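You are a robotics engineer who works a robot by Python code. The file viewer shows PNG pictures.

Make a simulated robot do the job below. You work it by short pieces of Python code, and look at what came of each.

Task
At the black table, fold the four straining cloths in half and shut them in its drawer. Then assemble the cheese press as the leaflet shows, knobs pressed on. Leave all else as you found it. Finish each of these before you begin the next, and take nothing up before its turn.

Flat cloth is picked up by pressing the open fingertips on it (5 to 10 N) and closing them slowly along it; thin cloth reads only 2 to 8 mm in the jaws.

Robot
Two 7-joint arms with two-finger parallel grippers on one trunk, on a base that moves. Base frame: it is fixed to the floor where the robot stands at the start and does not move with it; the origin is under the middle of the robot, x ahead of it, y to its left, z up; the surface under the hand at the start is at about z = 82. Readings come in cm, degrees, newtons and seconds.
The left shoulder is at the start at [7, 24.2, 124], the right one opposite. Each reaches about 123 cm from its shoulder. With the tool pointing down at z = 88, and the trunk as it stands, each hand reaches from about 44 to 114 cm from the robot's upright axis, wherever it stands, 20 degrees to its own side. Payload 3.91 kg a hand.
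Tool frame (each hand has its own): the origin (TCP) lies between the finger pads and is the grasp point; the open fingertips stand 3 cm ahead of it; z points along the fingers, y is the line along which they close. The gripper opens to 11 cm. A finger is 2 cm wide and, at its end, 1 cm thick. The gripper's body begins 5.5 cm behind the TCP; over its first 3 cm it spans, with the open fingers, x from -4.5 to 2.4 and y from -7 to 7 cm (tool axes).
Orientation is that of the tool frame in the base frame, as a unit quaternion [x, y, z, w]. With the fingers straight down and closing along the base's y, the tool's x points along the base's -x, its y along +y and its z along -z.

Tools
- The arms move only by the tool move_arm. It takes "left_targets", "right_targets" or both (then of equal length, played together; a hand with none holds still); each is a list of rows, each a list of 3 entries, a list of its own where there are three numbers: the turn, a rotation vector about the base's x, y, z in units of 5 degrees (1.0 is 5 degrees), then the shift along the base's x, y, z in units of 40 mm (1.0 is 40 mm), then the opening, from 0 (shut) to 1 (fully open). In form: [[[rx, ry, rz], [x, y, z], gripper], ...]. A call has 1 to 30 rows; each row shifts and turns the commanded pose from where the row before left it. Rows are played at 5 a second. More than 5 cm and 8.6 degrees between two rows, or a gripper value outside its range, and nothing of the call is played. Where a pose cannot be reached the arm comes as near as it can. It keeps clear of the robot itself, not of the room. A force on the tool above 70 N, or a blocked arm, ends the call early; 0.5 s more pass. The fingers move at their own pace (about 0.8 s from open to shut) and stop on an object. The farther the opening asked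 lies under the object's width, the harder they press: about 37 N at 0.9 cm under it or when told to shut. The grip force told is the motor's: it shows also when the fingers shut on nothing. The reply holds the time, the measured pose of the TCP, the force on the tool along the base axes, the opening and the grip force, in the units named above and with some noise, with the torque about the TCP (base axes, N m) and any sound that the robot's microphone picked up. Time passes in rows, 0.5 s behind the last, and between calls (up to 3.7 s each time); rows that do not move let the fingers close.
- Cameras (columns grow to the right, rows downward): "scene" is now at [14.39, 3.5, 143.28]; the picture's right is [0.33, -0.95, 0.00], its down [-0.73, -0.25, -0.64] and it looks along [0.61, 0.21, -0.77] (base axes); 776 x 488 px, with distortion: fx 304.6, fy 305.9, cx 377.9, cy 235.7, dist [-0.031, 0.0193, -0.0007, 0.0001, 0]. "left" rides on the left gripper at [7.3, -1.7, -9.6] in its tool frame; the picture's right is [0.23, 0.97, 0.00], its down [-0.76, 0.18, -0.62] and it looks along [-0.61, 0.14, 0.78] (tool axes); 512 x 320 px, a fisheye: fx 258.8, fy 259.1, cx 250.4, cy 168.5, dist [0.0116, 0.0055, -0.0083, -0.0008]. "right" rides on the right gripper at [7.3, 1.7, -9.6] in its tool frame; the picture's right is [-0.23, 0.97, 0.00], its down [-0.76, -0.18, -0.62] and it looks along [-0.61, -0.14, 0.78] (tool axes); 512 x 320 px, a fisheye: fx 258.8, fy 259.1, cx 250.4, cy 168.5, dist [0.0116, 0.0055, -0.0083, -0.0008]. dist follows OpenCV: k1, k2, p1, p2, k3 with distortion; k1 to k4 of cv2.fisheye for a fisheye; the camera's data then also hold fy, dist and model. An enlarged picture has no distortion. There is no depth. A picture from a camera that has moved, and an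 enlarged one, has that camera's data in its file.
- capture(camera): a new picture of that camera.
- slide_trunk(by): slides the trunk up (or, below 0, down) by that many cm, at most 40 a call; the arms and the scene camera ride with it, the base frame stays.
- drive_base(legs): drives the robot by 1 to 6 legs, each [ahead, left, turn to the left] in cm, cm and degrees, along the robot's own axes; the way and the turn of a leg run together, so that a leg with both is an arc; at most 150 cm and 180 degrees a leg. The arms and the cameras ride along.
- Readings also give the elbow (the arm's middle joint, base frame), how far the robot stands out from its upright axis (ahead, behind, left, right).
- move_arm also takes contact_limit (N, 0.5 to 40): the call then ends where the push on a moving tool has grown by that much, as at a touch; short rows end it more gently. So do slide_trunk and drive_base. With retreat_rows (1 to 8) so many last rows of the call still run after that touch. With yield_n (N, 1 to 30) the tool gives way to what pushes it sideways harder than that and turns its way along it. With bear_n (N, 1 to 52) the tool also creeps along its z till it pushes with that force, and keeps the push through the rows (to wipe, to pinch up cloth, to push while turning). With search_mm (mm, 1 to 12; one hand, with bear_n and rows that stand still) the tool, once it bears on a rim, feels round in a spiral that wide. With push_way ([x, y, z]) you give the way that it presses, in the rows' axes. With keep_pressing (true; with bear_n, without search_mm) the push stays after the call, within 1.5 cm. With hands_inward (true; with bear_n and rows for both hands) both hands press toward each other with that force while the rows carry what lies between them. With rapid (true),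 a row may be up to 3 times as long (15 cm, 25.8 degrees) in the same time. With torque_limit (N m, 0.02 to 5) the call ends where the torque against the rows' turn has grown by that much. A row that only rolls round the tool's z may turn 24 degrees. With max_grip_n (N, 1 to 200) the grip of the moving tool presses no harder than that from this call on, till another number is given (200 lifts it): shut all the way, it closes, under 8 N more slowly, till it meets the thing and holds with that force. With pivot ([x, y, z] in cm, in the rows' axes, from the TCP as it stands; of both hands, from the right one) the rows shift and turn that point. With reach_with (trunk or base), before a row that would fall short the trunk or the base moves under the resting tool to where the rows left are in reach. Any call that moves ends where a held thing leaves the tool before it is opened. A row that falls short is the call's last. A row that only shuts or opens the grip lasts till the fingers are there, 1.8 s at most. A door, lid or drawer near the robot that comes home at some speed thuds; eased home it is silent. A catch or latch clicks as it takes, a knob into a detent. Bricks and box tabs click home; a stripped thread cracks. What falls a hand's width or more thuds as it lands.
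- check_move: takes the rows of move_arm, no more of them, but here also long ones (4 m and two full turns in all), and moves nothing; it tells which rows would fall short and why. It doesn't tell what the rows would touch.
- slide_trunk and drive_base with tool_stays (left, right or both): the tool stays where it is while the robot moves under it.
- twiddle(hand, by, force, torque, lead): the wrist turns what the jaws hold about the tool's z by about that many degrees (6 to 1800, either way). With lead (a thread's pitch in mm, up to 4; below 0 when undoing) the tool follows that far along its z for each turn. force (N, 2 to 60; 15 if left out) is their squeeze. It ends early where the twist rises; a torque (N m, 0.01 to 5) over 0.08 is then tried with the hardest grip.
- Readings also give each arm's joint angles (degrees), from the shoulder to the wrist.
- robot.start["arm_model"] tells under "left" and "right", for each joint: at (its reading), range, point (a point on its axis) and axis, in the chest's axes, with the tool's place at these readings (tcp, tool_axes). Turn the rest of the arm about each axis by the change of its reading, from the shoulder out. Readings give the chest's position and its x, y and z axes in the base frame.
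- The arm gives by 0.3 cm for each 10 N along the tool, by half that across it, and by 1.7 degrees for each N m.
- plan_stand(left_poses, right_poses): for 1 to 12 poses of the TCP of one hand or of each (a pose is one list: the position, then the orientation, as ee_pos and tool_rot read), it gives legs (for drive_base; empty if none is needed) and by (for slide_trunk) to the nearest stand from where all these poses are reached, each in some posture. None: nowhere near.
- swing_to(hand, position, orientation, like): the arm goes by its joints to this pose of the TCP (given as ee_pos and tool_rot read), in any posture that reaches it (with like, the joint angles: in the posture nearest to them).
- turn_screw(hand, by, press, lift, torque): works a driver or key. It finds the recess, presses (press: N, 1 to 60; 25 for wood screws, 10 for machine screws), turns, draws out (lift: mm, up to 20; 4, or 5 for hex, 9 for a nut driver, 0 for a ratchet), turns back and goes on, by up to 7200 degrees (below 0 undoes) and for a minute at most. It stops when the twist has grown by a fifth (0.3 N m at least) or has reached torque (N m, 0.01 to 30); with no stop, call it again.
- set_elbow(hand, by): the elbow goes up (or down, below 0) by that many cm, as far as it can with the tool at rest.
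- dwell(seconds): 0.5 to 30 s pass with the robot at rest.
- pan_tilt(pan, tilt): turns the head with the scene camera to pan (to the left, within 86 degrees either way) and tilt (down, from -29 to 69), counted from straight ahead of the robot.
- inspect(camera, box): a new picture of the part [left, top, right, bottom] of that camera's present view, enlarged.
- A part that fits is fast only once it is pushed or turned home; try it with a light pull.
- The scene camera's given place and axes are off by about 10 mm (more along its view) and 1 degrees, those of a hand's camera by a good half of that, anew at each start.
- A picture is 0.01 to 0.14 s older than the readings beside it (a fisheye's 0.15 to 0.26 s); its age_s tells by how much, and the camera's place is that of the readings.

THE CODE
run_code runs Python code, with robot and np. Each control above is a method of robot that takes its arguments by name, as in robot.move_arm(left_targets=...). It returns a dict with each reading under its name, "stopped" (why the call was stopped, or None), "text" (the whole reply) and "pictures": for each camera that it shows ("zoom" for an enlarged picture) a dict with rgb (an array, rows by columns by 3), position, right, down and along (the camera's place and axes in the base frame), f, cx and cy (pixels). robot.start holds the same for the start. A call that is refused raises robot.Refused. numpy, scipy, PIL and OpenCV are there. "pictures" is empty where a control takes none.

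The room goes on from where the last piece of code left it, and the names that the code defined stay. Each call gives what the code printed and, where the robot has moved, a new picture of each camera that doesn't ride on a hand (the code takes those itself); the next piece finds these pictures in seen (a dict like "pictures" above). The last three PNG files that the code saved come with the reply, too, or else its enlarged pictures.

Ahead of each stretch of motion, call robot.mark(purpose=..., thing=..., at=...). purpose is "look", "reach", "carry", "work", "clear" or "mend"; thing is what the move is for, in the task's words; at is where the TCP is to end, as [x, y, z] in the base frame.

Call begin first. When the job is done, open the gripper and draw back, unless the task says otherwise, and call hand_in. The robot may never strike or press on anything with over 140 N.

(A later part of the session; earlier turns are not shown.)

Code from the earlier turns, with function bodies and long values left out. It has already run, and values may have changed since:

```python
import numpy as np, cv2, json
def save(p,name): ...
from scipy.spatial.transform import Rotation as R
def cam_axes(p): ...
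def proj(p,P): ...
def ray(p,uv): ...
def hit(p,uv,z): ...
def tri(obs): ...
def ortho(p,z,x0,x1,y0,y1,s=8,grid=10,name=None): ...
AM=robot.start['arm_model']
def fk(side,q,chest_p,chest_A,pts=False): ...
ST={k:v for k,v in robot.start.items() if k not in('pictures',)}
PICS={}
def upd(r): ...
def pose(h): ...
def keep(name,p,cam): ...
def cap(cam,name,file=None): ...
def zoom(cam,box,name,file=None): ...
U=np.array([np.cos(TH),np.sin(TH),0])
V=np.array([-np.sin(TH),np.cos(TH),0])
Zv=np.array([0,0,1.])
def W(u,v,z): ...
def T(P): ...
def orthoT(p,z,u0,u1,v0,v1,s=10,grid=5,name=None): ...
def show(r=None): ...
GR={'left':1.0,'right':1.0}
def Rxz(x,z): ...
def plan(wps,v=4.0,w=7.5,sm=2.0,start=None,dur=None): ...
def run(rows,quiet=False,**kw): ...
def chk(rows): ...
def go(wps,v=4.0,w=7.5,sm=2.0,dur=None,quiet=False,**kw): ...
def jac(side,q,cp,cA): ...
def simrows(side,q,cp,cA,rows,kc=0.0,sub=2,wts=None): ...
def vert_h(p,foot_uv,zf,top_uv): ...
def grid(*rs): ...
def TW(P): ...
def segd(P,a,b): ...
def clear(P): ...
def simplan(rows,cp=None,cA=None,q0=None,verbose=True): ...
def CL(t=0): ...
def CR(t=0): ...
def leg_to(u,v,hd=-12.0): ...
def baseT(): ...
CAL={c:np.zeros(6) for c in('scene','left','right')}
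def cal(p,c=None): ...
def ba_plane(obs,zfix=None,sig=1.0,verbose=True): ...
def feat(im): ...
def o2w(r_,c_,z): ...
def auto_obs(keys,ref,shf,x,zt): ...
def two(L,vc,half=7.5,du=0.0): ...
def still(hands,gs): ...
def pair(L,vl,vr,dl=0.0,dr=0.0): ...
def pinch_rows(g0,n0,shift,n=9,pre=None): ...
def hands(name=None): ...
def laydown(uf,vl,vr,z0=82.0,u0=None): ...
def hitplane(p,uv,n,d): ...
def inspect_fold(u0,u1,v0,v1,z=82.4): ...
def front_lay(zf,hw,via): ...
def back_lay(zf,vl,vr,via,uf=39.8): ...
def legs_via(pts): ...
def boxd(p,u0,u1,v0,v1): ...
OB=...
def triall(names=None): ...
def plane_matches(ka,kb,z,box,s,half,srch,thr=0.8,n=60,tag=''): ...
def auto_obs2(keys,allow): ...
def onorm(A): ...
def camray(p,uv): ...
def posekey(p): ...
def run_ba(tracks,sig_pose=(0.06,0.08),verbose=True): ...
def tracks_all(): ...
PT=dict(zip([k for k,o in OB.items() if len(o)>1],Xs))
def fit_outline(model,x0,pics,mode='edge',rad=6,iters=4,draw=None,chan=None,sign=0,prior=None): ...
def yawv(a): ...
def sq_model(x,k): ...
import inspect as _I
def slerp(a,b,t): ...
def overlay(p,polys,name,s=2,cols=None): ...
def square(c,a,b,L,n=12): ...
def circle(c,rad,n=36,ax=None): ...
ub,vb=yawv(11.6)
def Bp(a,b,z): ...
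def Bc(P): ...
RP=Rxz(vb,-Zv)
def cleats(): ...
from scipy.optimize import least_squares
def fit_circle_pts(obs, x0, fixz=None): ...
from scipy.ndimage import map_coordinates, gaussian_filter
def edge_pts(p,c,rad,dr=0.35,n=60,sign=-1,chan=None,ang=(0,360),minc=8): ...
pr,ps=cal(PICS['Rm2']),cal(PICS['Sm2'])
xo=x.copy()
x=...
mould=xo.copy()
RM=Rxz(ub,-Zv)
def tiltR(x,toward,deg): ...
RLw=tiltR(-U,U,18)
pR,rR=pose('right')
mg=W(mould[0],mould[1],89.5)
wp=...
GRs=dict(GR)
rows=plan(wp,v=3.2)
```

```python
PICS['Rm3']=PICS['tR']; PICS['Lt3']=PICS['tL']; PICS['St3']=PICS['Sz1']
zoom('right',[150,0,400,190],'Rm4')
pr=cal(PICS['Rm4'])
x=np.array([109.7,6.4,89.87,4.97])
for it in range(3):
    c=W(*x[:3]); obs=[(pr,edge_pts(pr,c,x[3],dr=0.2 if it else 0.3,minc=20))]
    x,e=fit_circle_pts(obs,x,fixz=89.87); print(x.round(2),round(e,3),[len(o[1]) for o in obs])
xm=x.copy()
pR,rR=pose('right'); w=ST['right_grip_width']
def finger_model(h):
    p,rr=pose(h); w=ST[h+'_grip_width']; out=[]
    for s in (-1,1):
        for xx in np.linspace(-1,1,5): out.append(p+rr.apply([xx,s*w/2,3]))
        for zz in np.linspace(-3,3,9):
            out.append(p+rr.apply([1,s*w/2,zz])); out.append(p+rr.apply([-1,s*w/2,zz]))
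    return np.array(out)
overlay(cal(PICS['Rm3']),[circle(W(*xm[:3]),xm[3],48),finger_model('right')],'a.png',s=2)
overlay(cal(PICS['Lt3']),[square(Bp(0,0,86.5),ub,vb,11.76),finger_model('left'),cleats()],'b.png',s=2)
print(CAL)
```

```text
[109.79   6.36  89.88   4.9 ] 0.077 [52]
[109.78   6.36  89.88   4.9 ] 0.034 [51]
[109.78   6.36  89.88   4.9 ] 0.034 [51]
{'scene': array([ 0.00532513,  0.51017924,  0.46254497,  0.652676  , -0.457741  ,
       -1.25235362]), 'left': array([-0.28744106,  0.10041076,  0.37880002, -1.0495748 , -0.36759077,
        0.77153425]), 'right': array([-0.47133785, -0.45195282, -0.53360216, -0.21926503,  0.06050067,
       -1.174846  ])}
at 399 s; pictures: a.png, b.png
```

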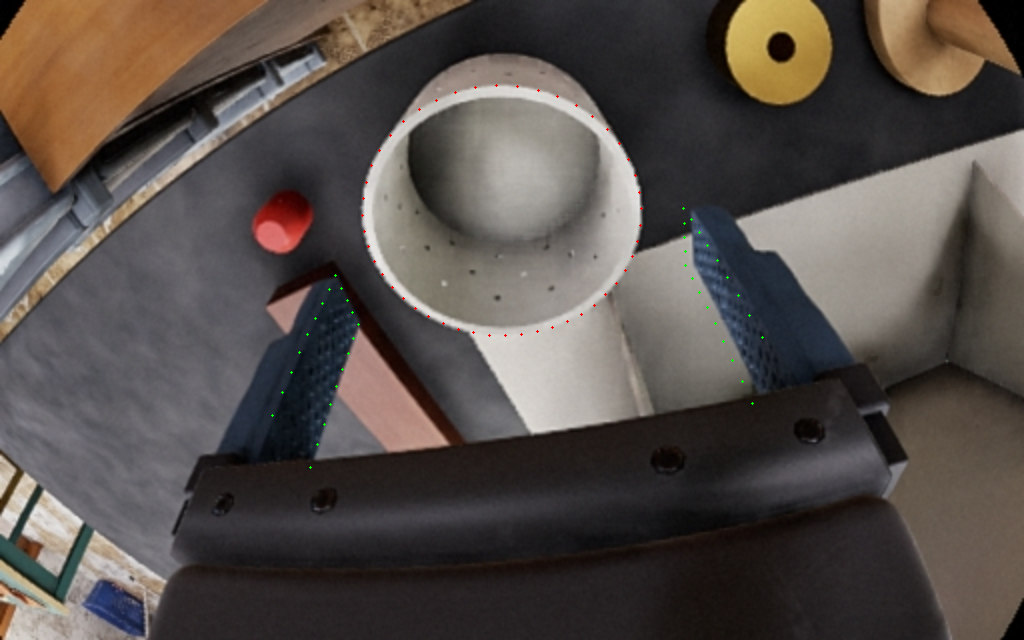

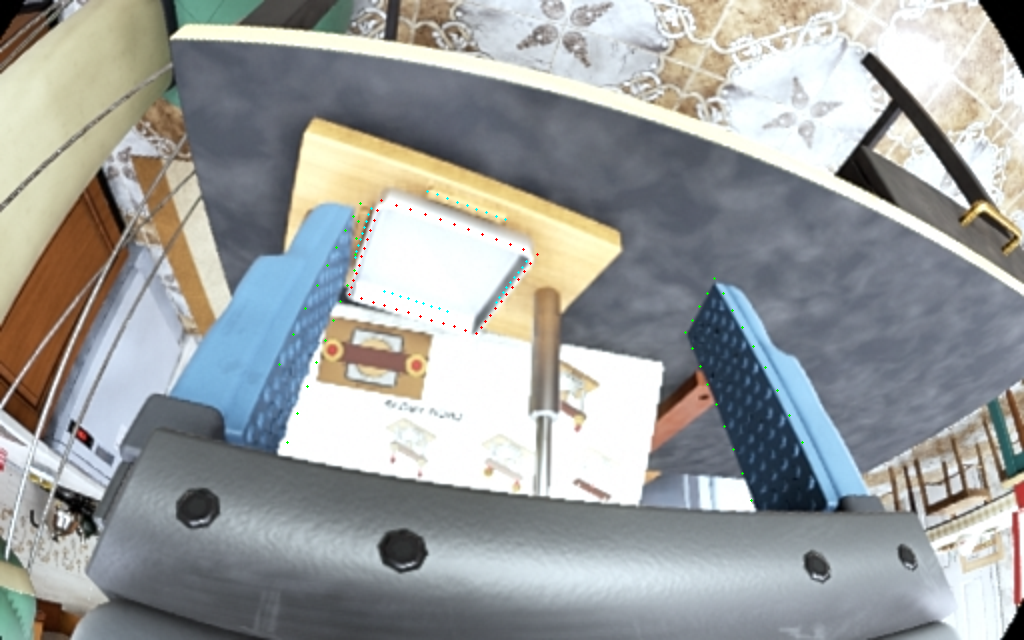

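```python
mg=W(109.74,6.40,89.5)
r=go({'right':[(mg+np.array([0,0,4.0]),RM,1.0),(mg,RM,1.0)]},v=1.4,sm=1.0,quiet=True)
cap('right','Rm5','a.png')
print(ST['right_contact_force'])
r=run({'right':[[[0,0,0],[0,0,0],0.75]]},max_grip_n=20); GR['right']=0.75
cap('right','Rm6','b.png')
```

```text
[0.1, 0.6, 0.6]
left T [ 48.06 -11.08 105.93] F(T) [-0.7  0.4  0.9] w 9.8 gf 0.0 elbowT [  9. -48. 136.] q [54, 72, -75, 120, 85, -66, -47]
right T [109.73   6.39  89.49] F(T) [-0.1 -0.2  1.3] w 9.64 gf 17.6 elbowT [143. -30. 121.] q [51, 44, -74, 91, 62, -78, -32]
  | left_mean force: [-0.53, 0.44, 1.09]
  | right_mean force: [0.11, 0.43, 0.97]
  | right joints allow a turn about the tool's z of: [260.0, -140.0]
at 402 s; pictures: scene, a.png, b.png
```

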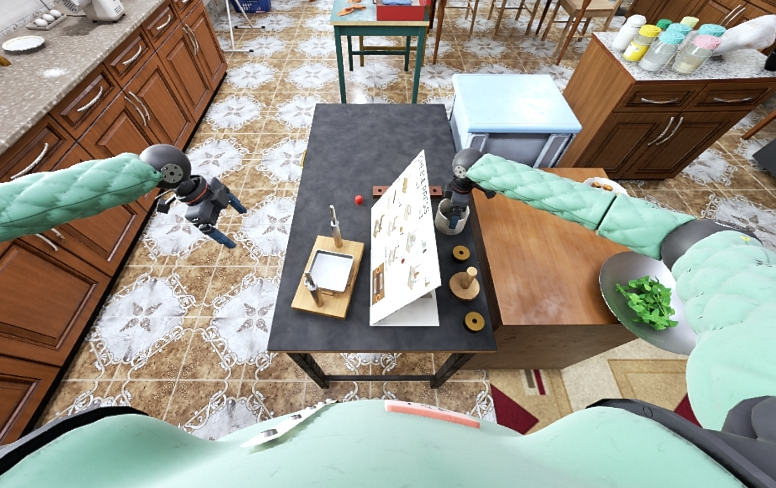

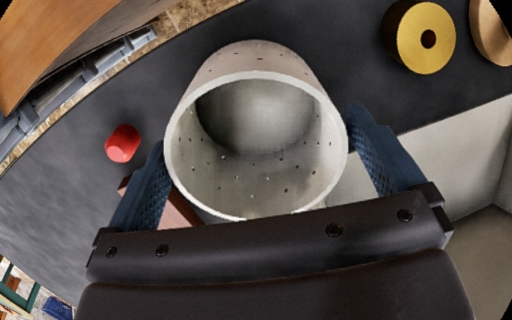

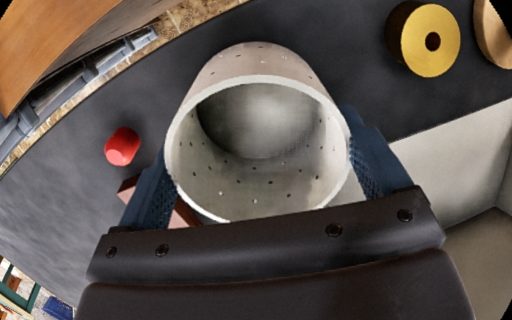

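```python
from scipy.spatial import cKDTree
# obstacles, dense
def leaflet_pts():
    out=[]
    for t in np.linspace(0,1,32):
        for v in np.linspace(-29.5,12.7,44): out.append(W(83+14.6*t,v,82.1+26.2*t))
    return np.array(out)
LEAF=leaflet_pts()
def post_pts(c):
    out=[]
    for z in np.arange(84.5,103.4,0.5):
        out+=list(circle(np.array([c[0],c[1],z]),1.2 if z<96 else 0.6,8))
    return np.array(out)
P1=W(72.38,-4.05,103.3); P2=W(68.24,-23.73,103.3)
TREE={'leaf':cKDTree(LEAF),'p1':cKDTree(post_pts(P1)),'p2':cKDTree(post_pts(P2))}
def boxpts(x0,x1,y0,y1,z0,z1,s=1.0):
    g=np.stack(np.meshgrid(*[np.linspace(a,b,max(2,int((b-a)/s)+1)) for a,b in ((x0,x1),(y0,y1),(z0,z1))]),-1).reshape(-1,3); return g
def hand_pts(h,w):
    sy=-1 if h=='left' else 1
    return {'fing':np.vstack([boxpts(-1,1,w/2,w/2+1.5,-5.5,3),boxpts(-1,1,-w/2-1.5,-w/2,-5.5,3)]),
      'body':boxpts(-4.5,2.4,-7,7,-11,-5.5),'cam':boxpts(2.4,10,sy*1.7-3,sy*1.7+3,-14,-7.5),'wrist':boxpts(-4.5,4.5,-4.5,4.5,-24,-11,1.5)}
def sweep(h,rows,held=None,w=None,start=None):
    p,rr=pose(h) if start is None else start; best={}
    for i,row in enumerate(rows[h]):
        for k in range(2):
            p=p+np.array(row[1])*2; rr=R.from_rotvec(np.radians(np.array(row[0])*2.5))*rr
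            parts=hand_pts(h,(row[2]*10.9 if w is None else w))
            if held is not None: parts['held']=held
            for nm,pts in parts.items():
                Q=p+rr.apply(pts)
                for on,tr in TREE.items():
                    d=tr.query(Q)[0].min()
                    if d<best.get((nm,on),(4.5,0))[0]: best[(nm,on)]=(round(float(d),1),i)
    print(h,best)
def cyl(rad,z0,z1):
    th=np.linspace(0,2*np.pi,24,endpoint=False)
    return np.array([[rad*np.cos(t),rad*np.sin(t),z] for t in th for z in np.linspace(z0,z1,6)])
# tray fit
def sq_model(x,p=None):
    a,b=yawv(x[3]); c=W(x[0],x[1],x[2]); L=11.76/2; t=np.linspace(-4.5,4.5,10)[:,None]
    return [c+a*L+b*t,c-a*L+b*t,c+b*L+a*t,c-b*L+a*t]
zoom('scene',[298,240,362,300],'St4'); zoom('left',[160,80,280,180],'Lt4')
overlay(cal(PICS['St4']),[square(Bp(0,0,86.5),ub,vb,11.76),square(Bp(0,0,86.05),ub,vb,11.76)],'a.png',s=1,cols=['red','blue'])
overlay(cal(PICS['Lt4']),[square(Bp(0,0,86.5),ub,vb,11.76),square(Bp(0,0,86.05),ub,vb,11.76)],'b.png',s=2,cols=['red','blue'])
wp={'right':[(W(109.5,5.5,106),RM,0.75),(W(106,2.5,119.5),RM,0.75),(W(92,-6,120),RM,0.75),(W(76,-12.5,113),RM,0.75),(Bp(0,0,106),RM,0.75),(Bp(0,0,94.0),RM,0.75)]}
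rows=plan(wp,v=3.8)
print(len(rows['right']),chk(rows)['text']); res=simplan(rows); sweep('right',rows,held=cyl(4.95,-0.4,7.45),w=9.7)
```

```text
25 rows: every row is in reach
25 every row is in reach
right end elbow [120. -19. 117.] clear {'post1': 9, 'post2': 8, 'leaflet': 0} margins [103, 40, 56, 25, 89, 12, 140]
right {('held', 'leaf'): (3.7, 9), ('held', 'p1'): (3.6, 18), ('fing', 'p1'): (2.5, 23), ('fing', 'p2'): (2.5, 23), ('held', 'p2'): (3.9, 21), ('body', 'p1'): (2.5, 24), ('body', 'p2'): (2.5, 24)}
at 402 s; pictures: scene, a.png, b.png
```

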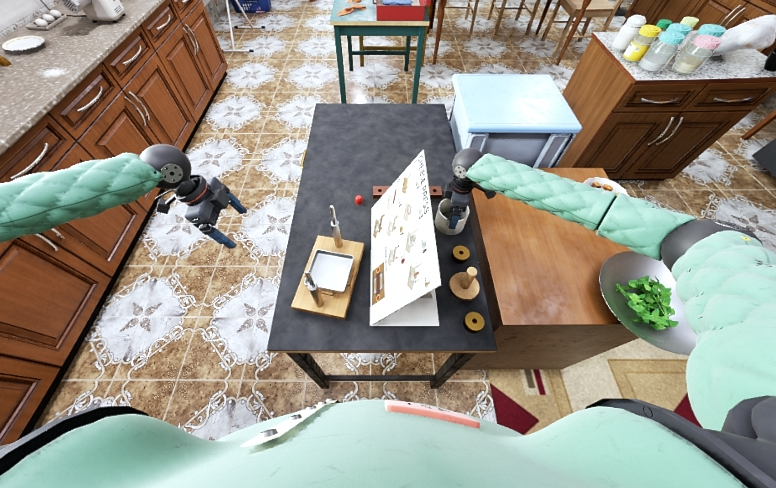

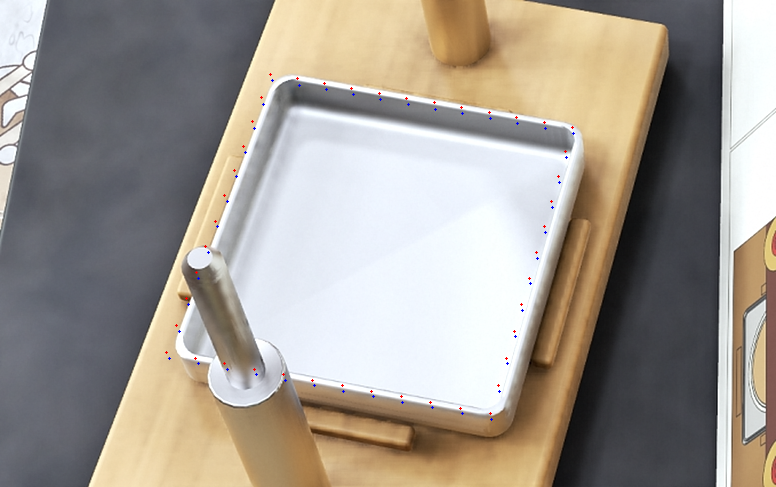

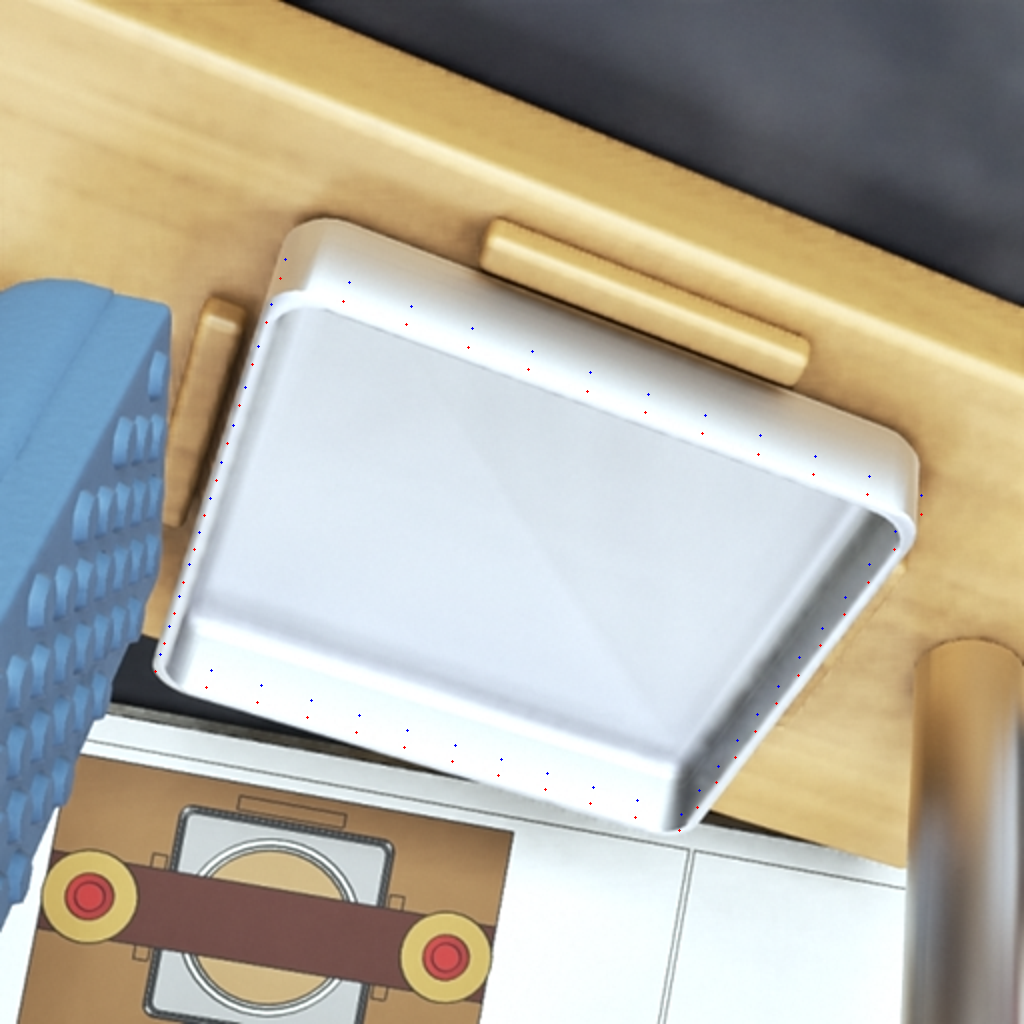

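```python
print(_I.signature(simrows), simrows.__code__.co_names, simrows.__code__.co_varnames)
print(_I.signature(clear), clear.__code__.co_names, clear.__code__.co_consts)
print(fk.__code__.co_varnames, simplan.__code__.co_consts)
cp=np.array(ST['chest position']); cA=np.array(ST['chest axes'])
q=np.array(ST['right_joint angles'])
o=fk('right',q,cp,cA,pts=True)
print(type(o),len(o))
for x in o: print(np.round(x,2) if not hasattr(x,'as_quat') else x.as_quat())
print(ST['right_elbow'], ST['right_ee_pos'])
print(AM['right']['range'])
```

```text
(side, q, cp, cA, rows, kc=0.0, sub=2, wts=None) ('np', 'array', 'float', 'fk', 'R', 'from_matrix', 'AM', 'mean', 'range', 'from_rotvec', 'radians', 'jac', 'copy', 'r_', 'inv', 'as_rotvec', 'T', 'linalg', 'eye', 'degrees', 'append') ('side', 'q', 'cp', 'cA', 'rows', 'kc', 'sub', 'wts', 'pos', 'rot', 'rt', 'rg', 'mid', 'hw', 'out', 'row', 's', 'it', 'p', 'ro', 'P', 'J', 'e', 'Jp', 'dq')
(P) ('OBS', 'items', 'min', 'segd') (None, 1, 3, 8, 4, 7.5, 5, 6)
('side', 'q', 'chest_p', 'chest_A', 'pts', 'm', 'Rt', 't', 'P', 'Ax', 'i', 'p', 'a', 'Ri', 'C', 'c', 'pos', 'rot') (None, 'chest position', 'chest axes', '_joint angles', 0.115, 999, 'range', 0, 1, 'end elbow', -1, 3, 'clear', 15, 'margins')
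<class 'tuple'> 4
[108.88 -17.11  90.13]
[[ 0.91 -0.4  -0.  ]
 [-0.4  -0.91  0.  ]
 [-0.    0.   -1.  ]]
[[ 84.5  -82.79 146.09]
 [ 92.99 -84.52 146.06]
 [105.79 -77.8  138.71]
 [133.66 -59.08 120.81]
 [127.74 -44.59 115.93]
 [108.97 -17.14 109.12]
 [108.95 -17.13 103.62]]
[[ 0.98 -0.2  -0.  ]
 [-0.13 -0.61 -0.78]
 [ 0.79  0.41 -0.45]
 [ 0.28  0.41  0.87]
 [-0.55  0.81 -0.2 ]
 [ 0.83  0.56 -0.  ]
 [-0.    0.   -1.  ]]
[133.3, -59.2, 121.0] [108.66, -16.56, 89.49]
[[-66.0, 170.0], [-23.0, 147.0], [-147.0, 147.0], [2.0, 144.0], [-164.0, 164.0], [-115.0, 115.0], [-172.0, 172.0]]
at 402 s; pictures: none, as the robot has not moved
```

```python
def Jac(side,q,cp,cA):
    pos,rot,P,Ax=fk(side,q,cp,cA,pts=True)
    return np.array([np.r_[np.cross(Ax[i],pos-P[i])/30,Ax[i]] for i in range(7)]).T,pos,rot,P
def elbow_up(side,q,dz,cp=None,cA=None):
    cp=np.array(ST['chest position']) if cp is None else cp; cA=np.array(ST['chest axes']) if cA is None else cA
    q=np.array(q,float); J,pos0,rot0,P=Jac(side,q,cp,cA); z0=P[3][2]
    for it in range(400):
        J,pos,rot,P=Jac(side,q,cp,cA)
        e=np.r_[(pos0-pos)/30,R.from_matrix(rot0@rot.T).as_rotvec()]
        q=q+np.degrees(np.linalg.pinv(J)@e)
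        rem=z0+dz-P[3][2]
        if abs(rem)<0.2: break
        n=np.linalg.svd(J)[2][-1]
        z1=fk(side,q+n*0.3,cp,cA,pts=True)[2][3][2]-fk(side,q,cp,cA,pts=True)[2][3][2]
        q=q+n*0.3*np.sign(z1)*np.sign(rem)
    return q
for dz in (0,8,12,16,20):
    q1=elbow_up('right',ST['right_joint angles'],dz); print(dz,q1.round())
    try: res=simplan(rows,q0={'right':q1})
    except Exception as e: print('err',e); res=simplan(rows,q0=q1)
```

```text
0 [ 51.  44. -74.  91.  63. -78. -32.]
right end elbow [120. -19. 117.] clear {'post1': 9, 'post2': 8, 'leaflet': 0} margins [103, 40, 56, 25, 89, 12, 140]
8 [ 66.  45. -95.  91.  71. -68. -27.]
right end elbow [120. -19. 117.] clear {'post1': 9, 'post2': 8, 'leaflet': 0} margins [103, 40, 56, 25, 88, 14, 144]
12 [  73.   44. -106.   91.   76.  -63.  -26.]
right end elbow [120. -19. 117.] clear {'post1': 9, 'post2': 8, 'leaflet': 0} margins [100, 40, 47, 25, 87, 14, 146]
16 [  80.   42. -116.   91.   80.  -57.  -24.]
right end elbow [120. -19. 117.] clear {'post1': 9, 'post2': 8, 'leaflet': 0} margins [94, 40, 37, 25, 86, 15, 147]
20 [  86.   39. -127.   91.   86.  -51.  -23.]
right end elbow [120. -19. 117.] clear {'post1': 9, 'post2': 8, 'leaflet': 0} margins [88, 40, 28, 25, 82, 16, 148]
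at 402 s; pictures: none, as the robot has not moved
```

```python
def settle(side,p,rot,cp,cA,q=None,n=25):
    q=np.array(ST[side+'_joint angles'],float) if q is None else q
    pos,r0,_,_=fk(side,q,cp,cA,pts=True); r0=R.from_matrix(r0)
    d=(p-pos)/4/n; w=np.degrees((rot*r0.inv()).as_rotvec())/5/n
    rows=[[list(w),list(d),1.0]]*n+[[[0,0,0],[0,0,0],1.0]]*8
    o=simrows(side,q,cp,cA,rows,kc=0.115)
    return o[-1]
cp0=np.array(ST['chest position']); cA0=np.array(ST['chest axes'])
o=settle('right',Bp(0,0,92.2),RM,cp0,cA0); print([np.shape(x) for x in o])
print(np.round(o[0]),[T(x).round() for x in o[1]] if np.ndim(o[1])==2 else o[1])
```

```text
[(7,), (7, 3)]
[ 51.  16. -85. 102.  52. -91.   5.] [array([100., -63., 146.]), array([109., -63., 146.]), array([113., -51., 136.]), array([120., -22., 113.]), array([104., -18., 111.]), array([ 70., -14., 111.]), array([ 70., -14., 106.])]
at 402 s; pictures: none, as the robot has not moved
```

```python
b0=np.array(ST['robot x, y, heading']); print(T([b0[0],b0[1],0]),b0[2])
def chest_for(du,dv,dh,dz=0):
    Rz=R.from_euler('z',dh,degrees=True); o=np.array([b0[0],b0[1],0])
    return o+Rz.apply(cp0-o)+U*du+V*dv+Zv*dz, np.array([Rz.apply(a) for a in cA0])
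rg=np.array(AM['right']['range'])
def ev(side,p,rot,cp,cA):
    q,P=settle(side,p,rot,cp,cA,n=14)
    pos=fk(side,q,cp,cA,pts=True)[0]
    rg=np.array(AM[side]['range'])
    return clear(P)['leaflet'],np.minimum(q-rg[:,0],rg[:,1]-q).min(),np.linalg.norm(pos-p),T(P[3]).round(),q.round()
for du,dv,dh,dz in [(0,0,0,0),(0,0,0,3),(-10,0,0,0),(-15,0,0,0),(-20,0,0,0),(-25,0,0,0),(0,-10,0,0),(0,-20,0,0),(-10,-10,0,0),(-15,-10,0,0),(0,0,-20,0),(0,0,-35,0),(-10,0,-20,0),(-15,0,-20,0),(-20,0,-20,0),(10,0,0,0),(0,0,20,0)]:
    cp,cA=chest_for(du,dv,dh,dz)
    a=ev('right',Bp(0,0,92.2),RM,cp,cA); b=ev('right',W(111.5,17.7,85.4),RM,cp,cA)
    print((du,dv,dh,dz),'press',np.round(a[:3],1),a[3],'| knob2',np.round(b[:3],1),b[3],b[4][3])
```

```text
[ 84.34444719 -70.2284638    0.        ] 78.4
(0, 0, 0, 0) press [-3.7 23.8  0. ] [120. -22. 112.] | knob2 [ 9.4 35.1  0. ] [133. -26. 115.] 66.0
(0, 0, 0, 3) press [-3.2 25.1  0. ] [119. -24. 114.] | knob2 [ 9.4 37.1  0. ] [132. -26. 117.] 63.0
(-10, 0, 0, 0) press [-3.3 25.   0. ] [119. -25. 114.] | knob2 [ 9.4 36.2  0. ] [127. -28. 116.] 64.0
(-15, 0, 0, 0) press [-2.8 25.9  0. ] [118. -27. 114.] | knob2 [ 9.3 36.7  0. ] [124. -29. 116.] 62.0
(-20, 0, 0, 0) press [-2.3 26.9  0. ] [118. -30. 115.] | knob2 [ 9.2 37.1  0. ] [120. -30. 117.] 60.0
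(-25, 0, 0, 0) press [-1.7 28.2  0. ] [117. -32. 116.] | knob2 [ 9.  37.4  0. ] [116. -31. 117.] 56.0
(0, -10, 0, 0) press [-2.9 25.7  0. ] [117. -31. 114.] | knob2 [ 9.3 36.1  0. ] [121. -30. 116.] 40.0
(0, -20, 0, 0) press [-2.6 26.8  0. ] [113. -39. 115.] | knob2 [    7.9 -3169.     20.7] [121. -31. 151.] -649.0
(-10, -10, 0, 0) press [-2.4 26.7  0. ] [116. -33. 115.] | knob2 [ 8.9 35.1  0. ] [115. -31. 117.] 37.0
(-15, -10, 0, 0) press [-2.1 27.4  0. ] [116. -35. 115.] | knob2 [ 8.3 31.5  0. ] [111. -31. 118.] 34.0
(0, 0, -20, 0) press [-4.7 20.4  0. ] [117. -31. 111.] | knob2 [ 9.3 25.4  0. ] [123. -30. 115.] 45.0
(0, 0, -35, 0) press [-5.1  7.8  0. ] [114. -38. 110.] | knob2 [ 7.8 -3.9  0.6] [110. -29. 124.] 9.0
(-10, 0, -20, 0) press [-3.9 23.4  0. ] [116. -33. 112.] | knob2 [ 9.1 29.5  0. ] [117. -31. 116.] 42.0
(-15, 0, -20, 0) press [-3.7 24.2  0. ] [116. -35. 113.] | knob2 [ 8.8 30.7  0. ] [113. -31. 116.] 40.0
(-20, 0, -20, 0) press [-3.3 25.   0. ] [115. -37. 113.] | knob2 [ 6.6 31.1  0. ] [109. -31. 117.] 35.0
(10, 0, 0, 0) press [-4.2 23.1  0. ] [120. -21. 112.] | knob2 [ 9.4 34.1  0. ] [138. -24. 114.] 66.0
(0, 0, 20, 0) press [-2.8 26.   0. ] [120. -14. 114.] | knob2 [ 9.4 42.   0. ] [138. -21. 121.] 80.0
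at 402 s; pictures: none, as the robot has not moved
```

```python
z=[[0,0,0],[0,0,0],0]
for side,q in (('left',[56,49,-93,115,57,-74,-122]),('left',[62,36,-90,78,70,-69,-155]),('right',[51,44,-74,91,62,-78,-32]),('left',[54,72,-75,120,85,-66,-47]),('right',[60,66,-68,132,68,-90,-27])):
    o=simrows(side,np.array(q,float),cp0,cA0,[z]*20,kc=0.115)
    print(side,q,[ (np.round(o[k][0][2]),np.round(o[k][1][3][2],1)) for k in (0,2,5,10,-1)],len(o), round(fk(side,q,cp0,cA0,pts=True)[2][3][2],1))
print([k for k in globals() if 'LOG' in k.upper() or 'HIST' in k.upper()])
for kc in (0,0.02,0.05,0.115):
    for dz in (0,10,18):
        q1=elbow_up('right',ST['right_joint angles'],dz)
        rr_=rows['right']+[[[0,0,0],[0,0,-0.2],0.75]]*2
        o=simrows('right',q1,cp0,cA0,rr_,kc=kc); Q=np.array([x[0] for x in o])
        print(kc,dz,T(o[-1][1][3]).round(),round(min(clear(x[1])['leaflet'] for x in o),1),np.minimum(Q-rg[:,0],rg[:,1]-Q).min(0).round())
```

```text
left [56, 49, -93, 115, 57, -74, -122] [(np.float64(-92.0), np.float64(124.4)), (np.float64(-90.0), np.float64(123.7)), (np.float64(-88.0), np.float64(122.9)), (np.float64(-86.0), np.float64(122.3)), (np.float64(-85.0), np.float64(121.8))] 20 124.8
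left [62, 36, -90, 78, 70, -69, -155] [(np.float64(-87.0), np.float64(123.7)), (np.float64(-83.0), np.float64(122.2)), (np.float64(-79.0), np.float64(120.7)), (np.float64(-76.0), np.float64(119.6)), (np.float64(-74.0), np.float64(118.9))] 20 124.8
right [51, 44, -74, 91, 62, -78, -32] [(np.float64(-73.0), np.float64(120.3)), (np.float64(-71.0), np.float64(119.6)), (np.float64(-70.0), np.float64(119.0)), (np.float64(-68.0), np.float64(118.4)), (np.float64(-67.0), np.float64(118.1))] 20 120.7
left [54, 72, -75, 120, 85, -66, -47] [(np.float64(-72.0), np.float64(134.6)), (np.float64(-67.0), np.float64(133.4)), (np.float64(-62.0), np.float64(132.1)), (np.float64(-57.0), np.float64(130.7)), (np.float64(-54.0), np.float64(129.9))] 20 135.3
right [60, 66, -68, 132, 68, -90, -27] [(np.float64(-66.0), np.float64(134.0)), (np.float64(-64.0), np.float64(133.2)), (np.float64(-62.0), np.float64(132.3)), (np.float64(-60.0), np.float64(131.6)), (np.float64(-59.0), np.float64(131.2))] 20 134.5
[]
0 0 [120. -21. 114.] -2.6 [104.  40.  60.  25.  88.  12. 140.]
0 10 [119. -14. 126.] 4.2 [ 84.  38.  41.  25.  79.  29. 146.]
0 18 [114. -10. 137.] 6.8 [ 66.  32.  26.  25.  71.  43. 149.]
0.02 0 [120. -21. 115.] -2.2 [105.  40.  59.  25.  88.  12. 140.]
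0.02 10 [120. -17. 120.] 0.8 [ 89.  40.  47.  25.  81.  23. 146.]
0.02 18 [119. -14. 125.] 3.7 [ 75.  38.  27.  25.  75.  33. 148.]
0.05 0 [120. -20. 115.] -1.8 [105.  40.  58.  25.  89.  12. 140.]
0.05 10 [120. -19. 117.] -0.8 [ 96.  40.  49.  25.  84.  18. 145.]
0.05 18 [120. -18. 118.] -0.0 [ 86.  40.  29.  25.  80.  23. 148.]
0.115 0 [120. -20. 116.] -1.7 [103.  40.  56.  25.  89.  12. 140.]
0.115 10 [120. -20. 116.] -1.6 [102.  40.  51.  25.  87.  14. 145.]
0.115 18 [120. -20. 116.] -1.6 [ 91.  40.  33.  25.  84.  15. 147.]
at 402 s; pictures: none, as the robot has not moved
```

```python
wp={'right':[(W(109.5,5.5,106),RM,0.75),(W(106,2.5,119.5),RM,0.75),(W(92,-6,120),RM,0.75),(W(76,-12.5,113.5),RM,0.75),(Bp(0.15,0,107.5),RM,0.75),(Bp(0.15,0,100.0),RM,0.75)]}
rows=plan(wp,v=3.8)
res=simplan(rows); sweep('right',rows,held=cyl(4.95,-0.4,7.45),w=9.7)
robot.mark(purpose="carry", thing="mould of the cheese press", at=list(map(float,Bp(0.15,0,92.3))))
r=run(rows)
hands('a.png')
zoom('scene',[275,170,465,320],'Sz1','b.png')
```

```text
right end elbow [121. -17. 120.] clear {'post1': 14, 'post2': 13, 'leaflet': 5} margins [103, 41, 58, 25, 89, 12, 140]
right {('held', 'leaf'): (3.8, 9), ('held', 'p1'): (3.7, 19), ('fing', 'p1'): (2.9, 23), ('fing', 'p2'): (3.0, 23), ('held', 'p2'): (4.0, 23), ('body', 'p1'): (3.5, 23), ('body', 'p2'): (3.5, 23)}
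left T [ 48.05 -11.09 105.94] F(T) [-0.5  0.5  1.2] w 9.8 gf 0.1 elbowT [  9. -48. 136.] q [55, 72, -76, 120, 84, -66, -46]
right T [ 70.46 -14.01  99.94] F(T) [-0.2  0.3 -0.4] w 9.64 gf 18.2 elbowT [121. -18. 119.] q [58, 18, -87, 109, 59, -93, 11]
  | right joints allow a turn about the tool's z of: [180.0, -190.0]
at 407 s; pictures: scene, a.png, b.png
```

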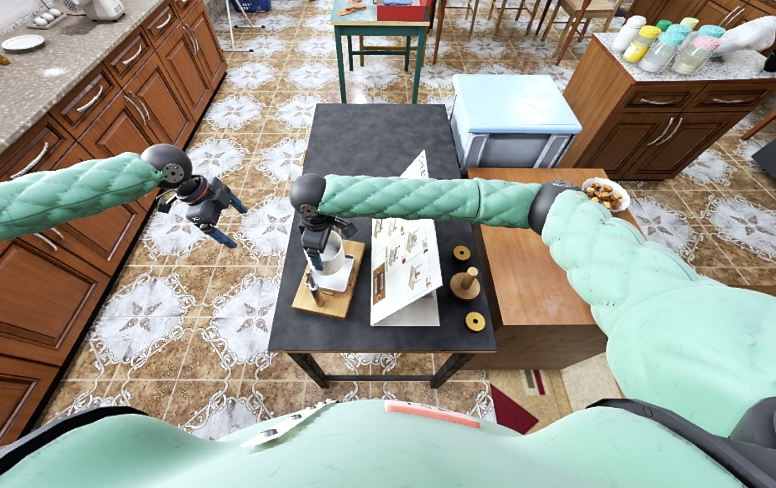

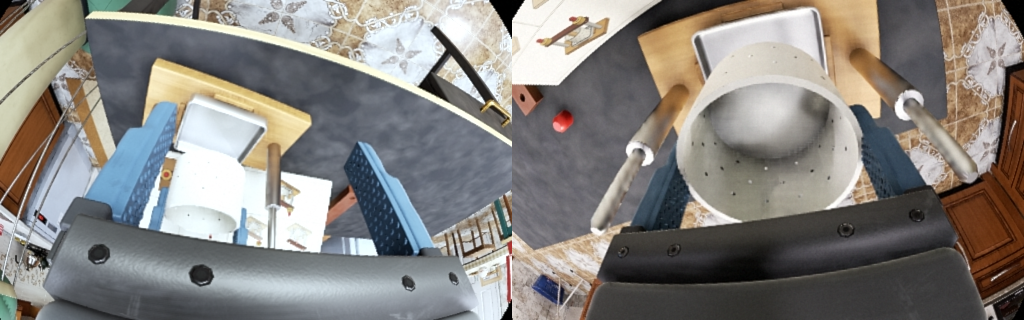

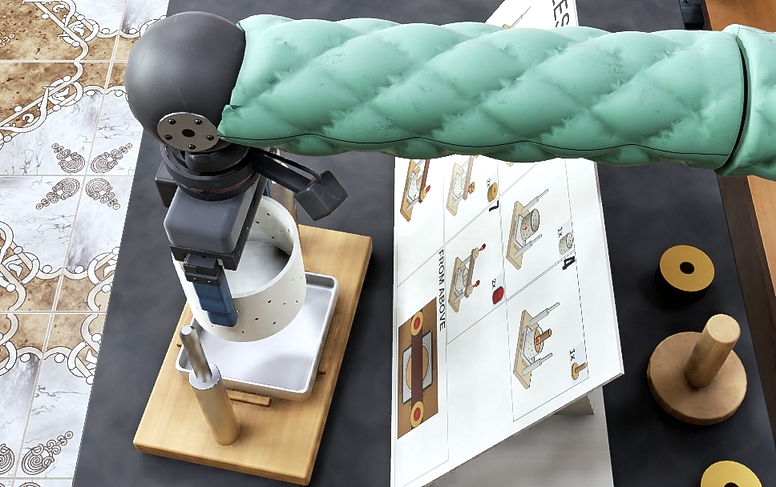

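```python
cap('right','Rp0'); cap('left','Lp0'); cap('scene','Sp0')
zoom('right',[60,120,180,240],'Rp1'); zoom('right',[365,75,485,195],'Rp2')
def post_model(c,zs=95.7,zt=103.3):
    c=np.array(c)
    return np.vstack([circle(np.array([c[0],c[1],zs]),1.15,16),circle(np.array([c[0],c[1],zt]),0.35,8),circle(np.array([c[0],c[1],84.45]),1.15,16)])
pR,rR=pose('right')
mh=pR+np.array([0,0,0.37])
overlay(cal(PICS['Rp0']),[post_model(P1),post_model(P2),square(Bp(0.25,0,86.5),ub,vb,11.76),circle(mh,4.92,48)],'a.png',s=2,cols=['red','red','blue','lime'])
overlay(cal(PICS['Rp1']),[post_model(P1)],'b.png',s=1)
overlay(cal(PICS['Rp2']),[post_model(P2)],'c.png',s=1)
```

```text
at 407 s; pictures: a.png, b.png, c.png
```

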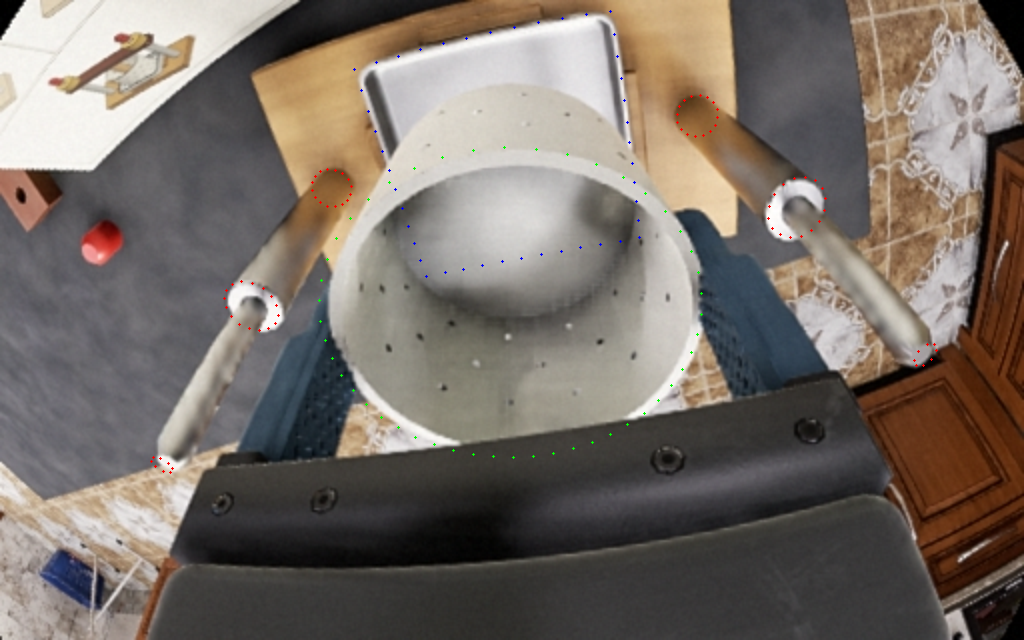

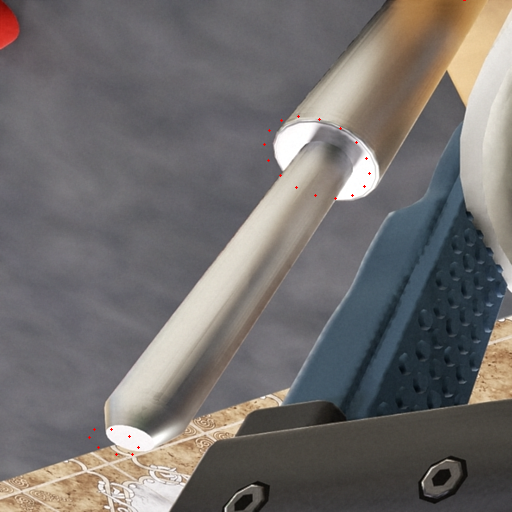

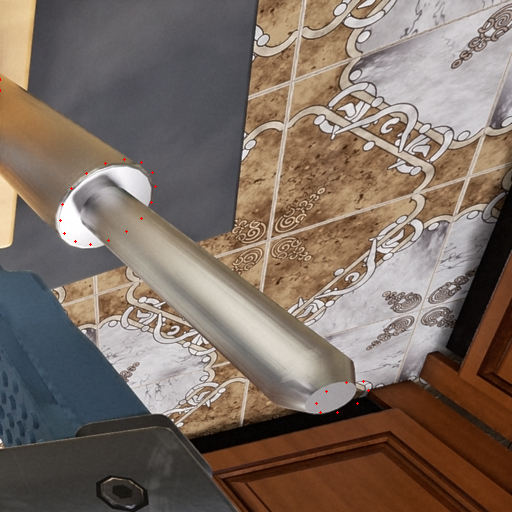

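```python
r=upd(robot.set_elbow(hand='right',by=16)); show(r)
r=go({'right':[(Bp(0.1,0,95.5),RM,0.75)]},v=1.8)
o=fk('right',ST['right_joint angles'],np.array(ST['chest position']),np.array(ST['chest axes']),pts=True); print(clear(o[2]))
```

```text
left T [ 48.03 -11.09 105.91] F(T) [-0.2  0.3  1.1] w 9.8 gf 0.0 elbowT [  9. -48. 136.] q [55, 72, -76, 120, 84, -66, -46]
right T [ 70.41 -14.02  99.98] F(T) [-0.1  0.1 -0.5] w 9.64 gf 17.5 elbowT [119. -12. 134.] q [78, 16, -107, 109, 71, -75, 20]
left T [ 48.07 -11.09 105.95] F(T) [-0.2  0.1  1.4] w 9.8 gf 0.0 elbowT [  9. -48. 136.] q [55, 72, -76, 120, 84, -66, -46]
right T [ 70.44 -13.9   95.51] F(T) [ 0.1  0.7 -0.5] w 9.64 gf 17.8 elbowT [118. -13. 131.] q [75, 15, -109, 106, 68, -73, 19]
  | right joints allow a turn about the tool's z of: [190.0, -190.0]
{'post1': np.float64(10.493564526552685), 'post2': np.float64(8.918425504152005), 'leaflet': np.float64(8.02197336194369), 'box': np.float64(51.86115148352584), 'table': np.float64(27.11880217362001), 'counter': np.float64(125.75227542779658)}
at 410 s; pictures: scene
```

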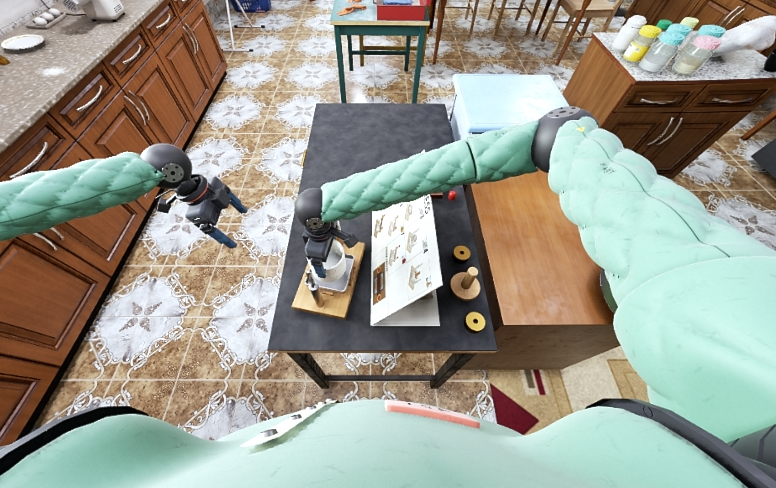

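```python
rows=plan({'right':[(Bp(0.1,0,91.8),RM,0.75)]},v=0.5,sm=0.5)
r=run(rows,contact_limit=4)
print(Bc(pose('right')[0]),ST['right_moment'])
hands('a.png')
zoom('scene',[285,225,375,315],'Sz1','b.png')
```

```text
STOPPED: stopped in row 8 (right hand): the force on the tool changed by as much as was asked; the commanded pose now lies on the row's line, as far along as the tool got
left T [ 48.04 -11.06 105.92] F(T) [-0.3  0.3  1.3] w 9.8 gf 0.0 elbowT [  9. -48. 136.] q [55, 72, -76, 120, 84, -66, -46]
right T [ 70.42 -13.85  92.33] F(T) [-0.1  0.4 -0.3] w 9.64 gf 18.0 elbowT [118. -13. 129.] q [73, 14, -110, 104, 66, -72, 18]
  | right joints allow a turn about the tool's z of: [210.0, -190.0]
  | stopped in row 8 (right hand): the force on the tool changed by as much as was asked; the commanded pose now lies on the row's line, as far along as the tool got
[9.88712548e-02 5.92823836e-02 9.23300000e+01] [-0.04, 0.0, 0.01]
at 412 s; pictures: scene, a.png, b.png
```

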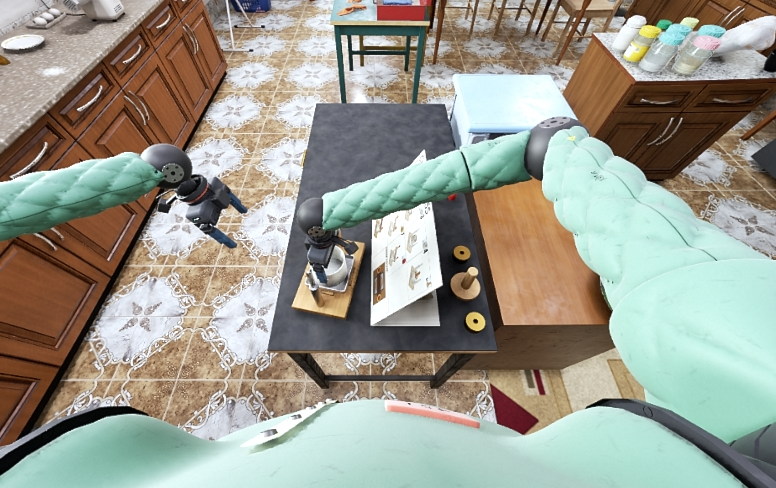

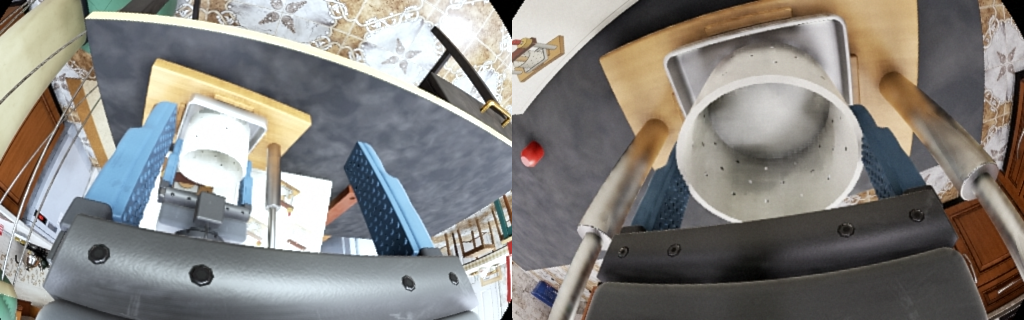

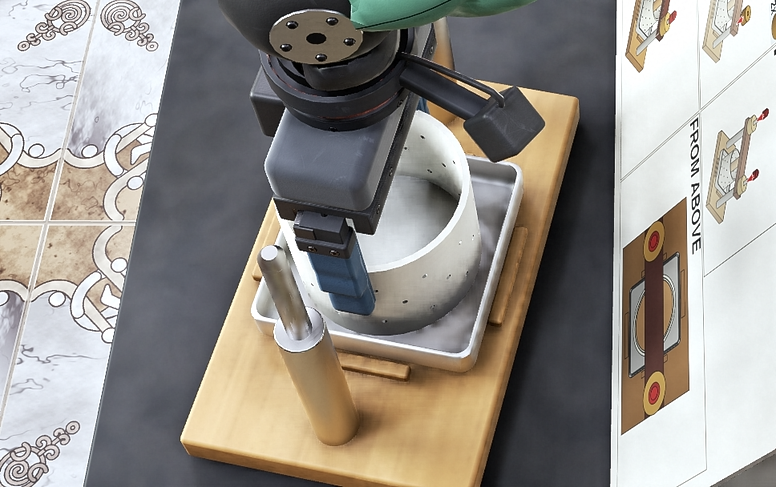

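```python
cap('right','Rq0'); zoom('right',[150,30,370,230],'Rq1')
cap('left','Lq0'); zoom('left',[160,80,300,240],'Lq1')
mould_tcp=pose('right')
cap('scene','Sq0'); zoom('scene',[435,240,495,340],'Sq1','a.png')
print(type(OB),len(OB)); 
it=list(OB.items()) if isinstance(OB,dict) else OB
print(str(it)[:1800]); print(str(PT)[:600])
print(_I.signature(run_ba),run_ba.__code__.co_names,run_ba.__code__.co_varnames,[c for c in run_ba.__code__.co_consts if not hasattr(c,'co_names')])
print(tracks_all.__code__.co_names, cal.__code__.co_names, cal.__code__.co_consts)
print(PICS['Rq0'].keys())
```

```text
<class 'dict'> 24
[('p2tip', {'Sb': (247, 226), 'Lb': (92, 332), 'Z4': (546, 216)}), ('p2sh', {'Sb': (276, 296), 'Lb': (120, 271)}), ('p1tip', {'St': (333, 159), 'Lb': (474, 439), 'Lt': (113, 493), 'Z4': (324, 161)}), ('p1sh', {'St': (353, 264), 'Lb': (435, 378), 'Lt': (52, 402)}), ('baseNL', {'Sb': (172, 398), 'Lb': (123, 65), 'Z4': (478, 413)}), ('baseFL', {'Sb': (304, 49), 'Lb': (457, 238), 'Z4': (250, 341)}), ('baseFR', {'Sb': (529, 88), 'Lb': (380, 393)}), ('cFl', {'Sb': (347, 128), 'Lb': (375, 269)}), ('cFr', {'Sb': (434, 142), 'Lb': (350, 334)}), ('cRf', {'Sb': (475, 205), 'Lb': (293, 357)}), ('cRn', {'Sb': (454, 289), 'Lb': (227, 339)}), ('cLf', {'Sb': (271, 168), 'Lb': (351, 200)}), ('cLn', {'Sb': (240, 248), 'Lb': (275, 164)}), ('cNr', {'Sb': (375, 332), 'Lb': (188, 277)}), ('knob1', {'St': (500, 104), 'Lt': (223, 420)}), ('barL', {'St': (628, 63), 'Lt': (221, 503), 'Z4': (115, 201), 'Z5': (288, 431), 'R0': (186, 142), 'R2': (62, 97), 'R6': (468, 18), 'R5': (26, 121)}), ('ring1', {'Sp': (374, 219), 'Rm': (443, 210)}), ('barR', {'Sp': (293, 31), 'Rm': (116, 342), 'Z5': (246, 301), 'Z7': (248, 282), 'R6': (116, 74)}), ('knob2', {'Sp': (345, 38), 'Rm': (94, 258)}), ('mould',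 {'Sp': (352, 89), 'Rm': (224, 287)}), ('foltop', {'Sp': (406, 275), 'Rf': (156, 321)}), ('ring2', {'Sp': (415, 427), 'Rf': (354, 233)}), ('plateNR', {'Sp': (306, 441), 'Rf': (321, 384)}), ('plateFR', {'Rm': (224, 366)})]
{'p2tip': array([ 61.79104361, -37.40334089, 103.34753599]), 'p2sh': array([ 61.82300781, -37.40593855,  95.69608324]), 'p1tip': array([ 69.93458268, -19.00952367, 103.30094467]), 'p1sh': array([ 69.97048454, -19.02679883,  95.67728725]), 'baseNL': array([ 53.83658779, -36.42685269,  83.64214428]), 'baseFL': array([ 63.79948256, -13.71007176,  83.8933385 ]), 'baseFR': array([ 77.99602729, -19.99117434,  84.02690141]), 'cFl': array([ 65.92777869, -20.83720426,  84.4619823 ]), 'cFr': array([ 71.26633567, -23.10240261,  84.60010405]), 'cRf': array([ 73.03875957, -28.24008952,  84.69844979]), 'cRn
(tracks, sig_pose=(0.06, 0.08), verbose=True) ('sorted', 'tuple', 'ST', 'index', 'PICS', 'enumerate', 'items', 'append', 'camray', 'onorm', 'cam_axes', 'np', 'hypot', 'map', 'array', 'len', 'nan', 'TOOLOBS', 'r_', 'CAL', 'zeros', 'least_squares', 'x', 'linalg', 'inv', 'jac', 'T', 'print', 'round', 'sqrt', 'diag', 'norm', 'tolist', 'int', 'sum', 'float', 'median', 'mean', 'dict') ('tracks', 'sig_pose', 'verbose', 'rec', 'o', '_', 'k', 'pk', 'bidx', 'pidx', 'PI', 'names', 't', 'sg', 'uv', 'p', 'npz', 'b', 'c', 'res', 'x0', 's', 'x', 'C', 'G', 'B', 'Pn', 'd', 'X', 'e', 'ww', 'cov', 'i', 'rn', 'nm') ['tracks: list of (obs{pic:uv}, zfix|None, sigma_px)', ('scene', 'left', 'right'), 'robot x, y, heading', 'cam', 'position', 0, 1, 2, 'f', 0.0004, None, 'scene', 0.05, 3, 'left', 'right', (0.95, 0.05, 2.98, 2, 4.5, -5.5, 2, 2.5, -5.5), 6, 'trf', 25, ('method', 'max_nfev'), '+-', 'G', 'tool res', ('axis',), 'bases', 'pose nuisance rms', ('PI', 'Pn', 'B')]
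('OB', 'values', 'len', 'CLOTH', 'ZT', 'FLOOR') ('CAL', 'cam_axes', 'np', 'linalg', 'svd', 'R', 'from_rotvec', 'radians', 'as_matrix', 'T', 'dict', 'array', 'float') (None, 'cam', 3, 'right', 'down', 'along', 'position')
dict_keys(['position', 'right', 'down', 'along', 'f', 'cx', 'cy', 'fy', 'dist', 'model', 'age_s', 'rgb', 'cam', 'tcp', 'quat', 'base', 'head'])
at 412 s; pictures: a.png
```

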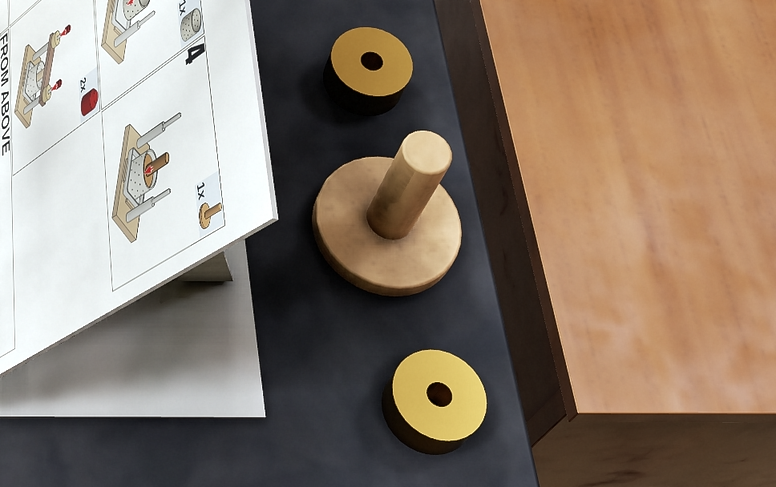

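```python
for nm,f in (('Rf','a.png'),('Sq1','b.png')):
    overlay(cal(PICS[nm]),[circle(W(110.24,-18,92.7),1.35,24),circle(W(110.24,-18,83.5),4.3,48),circle(W(110.24,-18,82.05),4.3,48),circle(W(111.0,-29.07,84.9),2.5,32),circle(W(110.75,-7.29,84.9),2.5,32)],f,s=2,cols=['red','blue','cyan','red','red'])
```

```text
at 412 s; pictures: a.png, b.png
```

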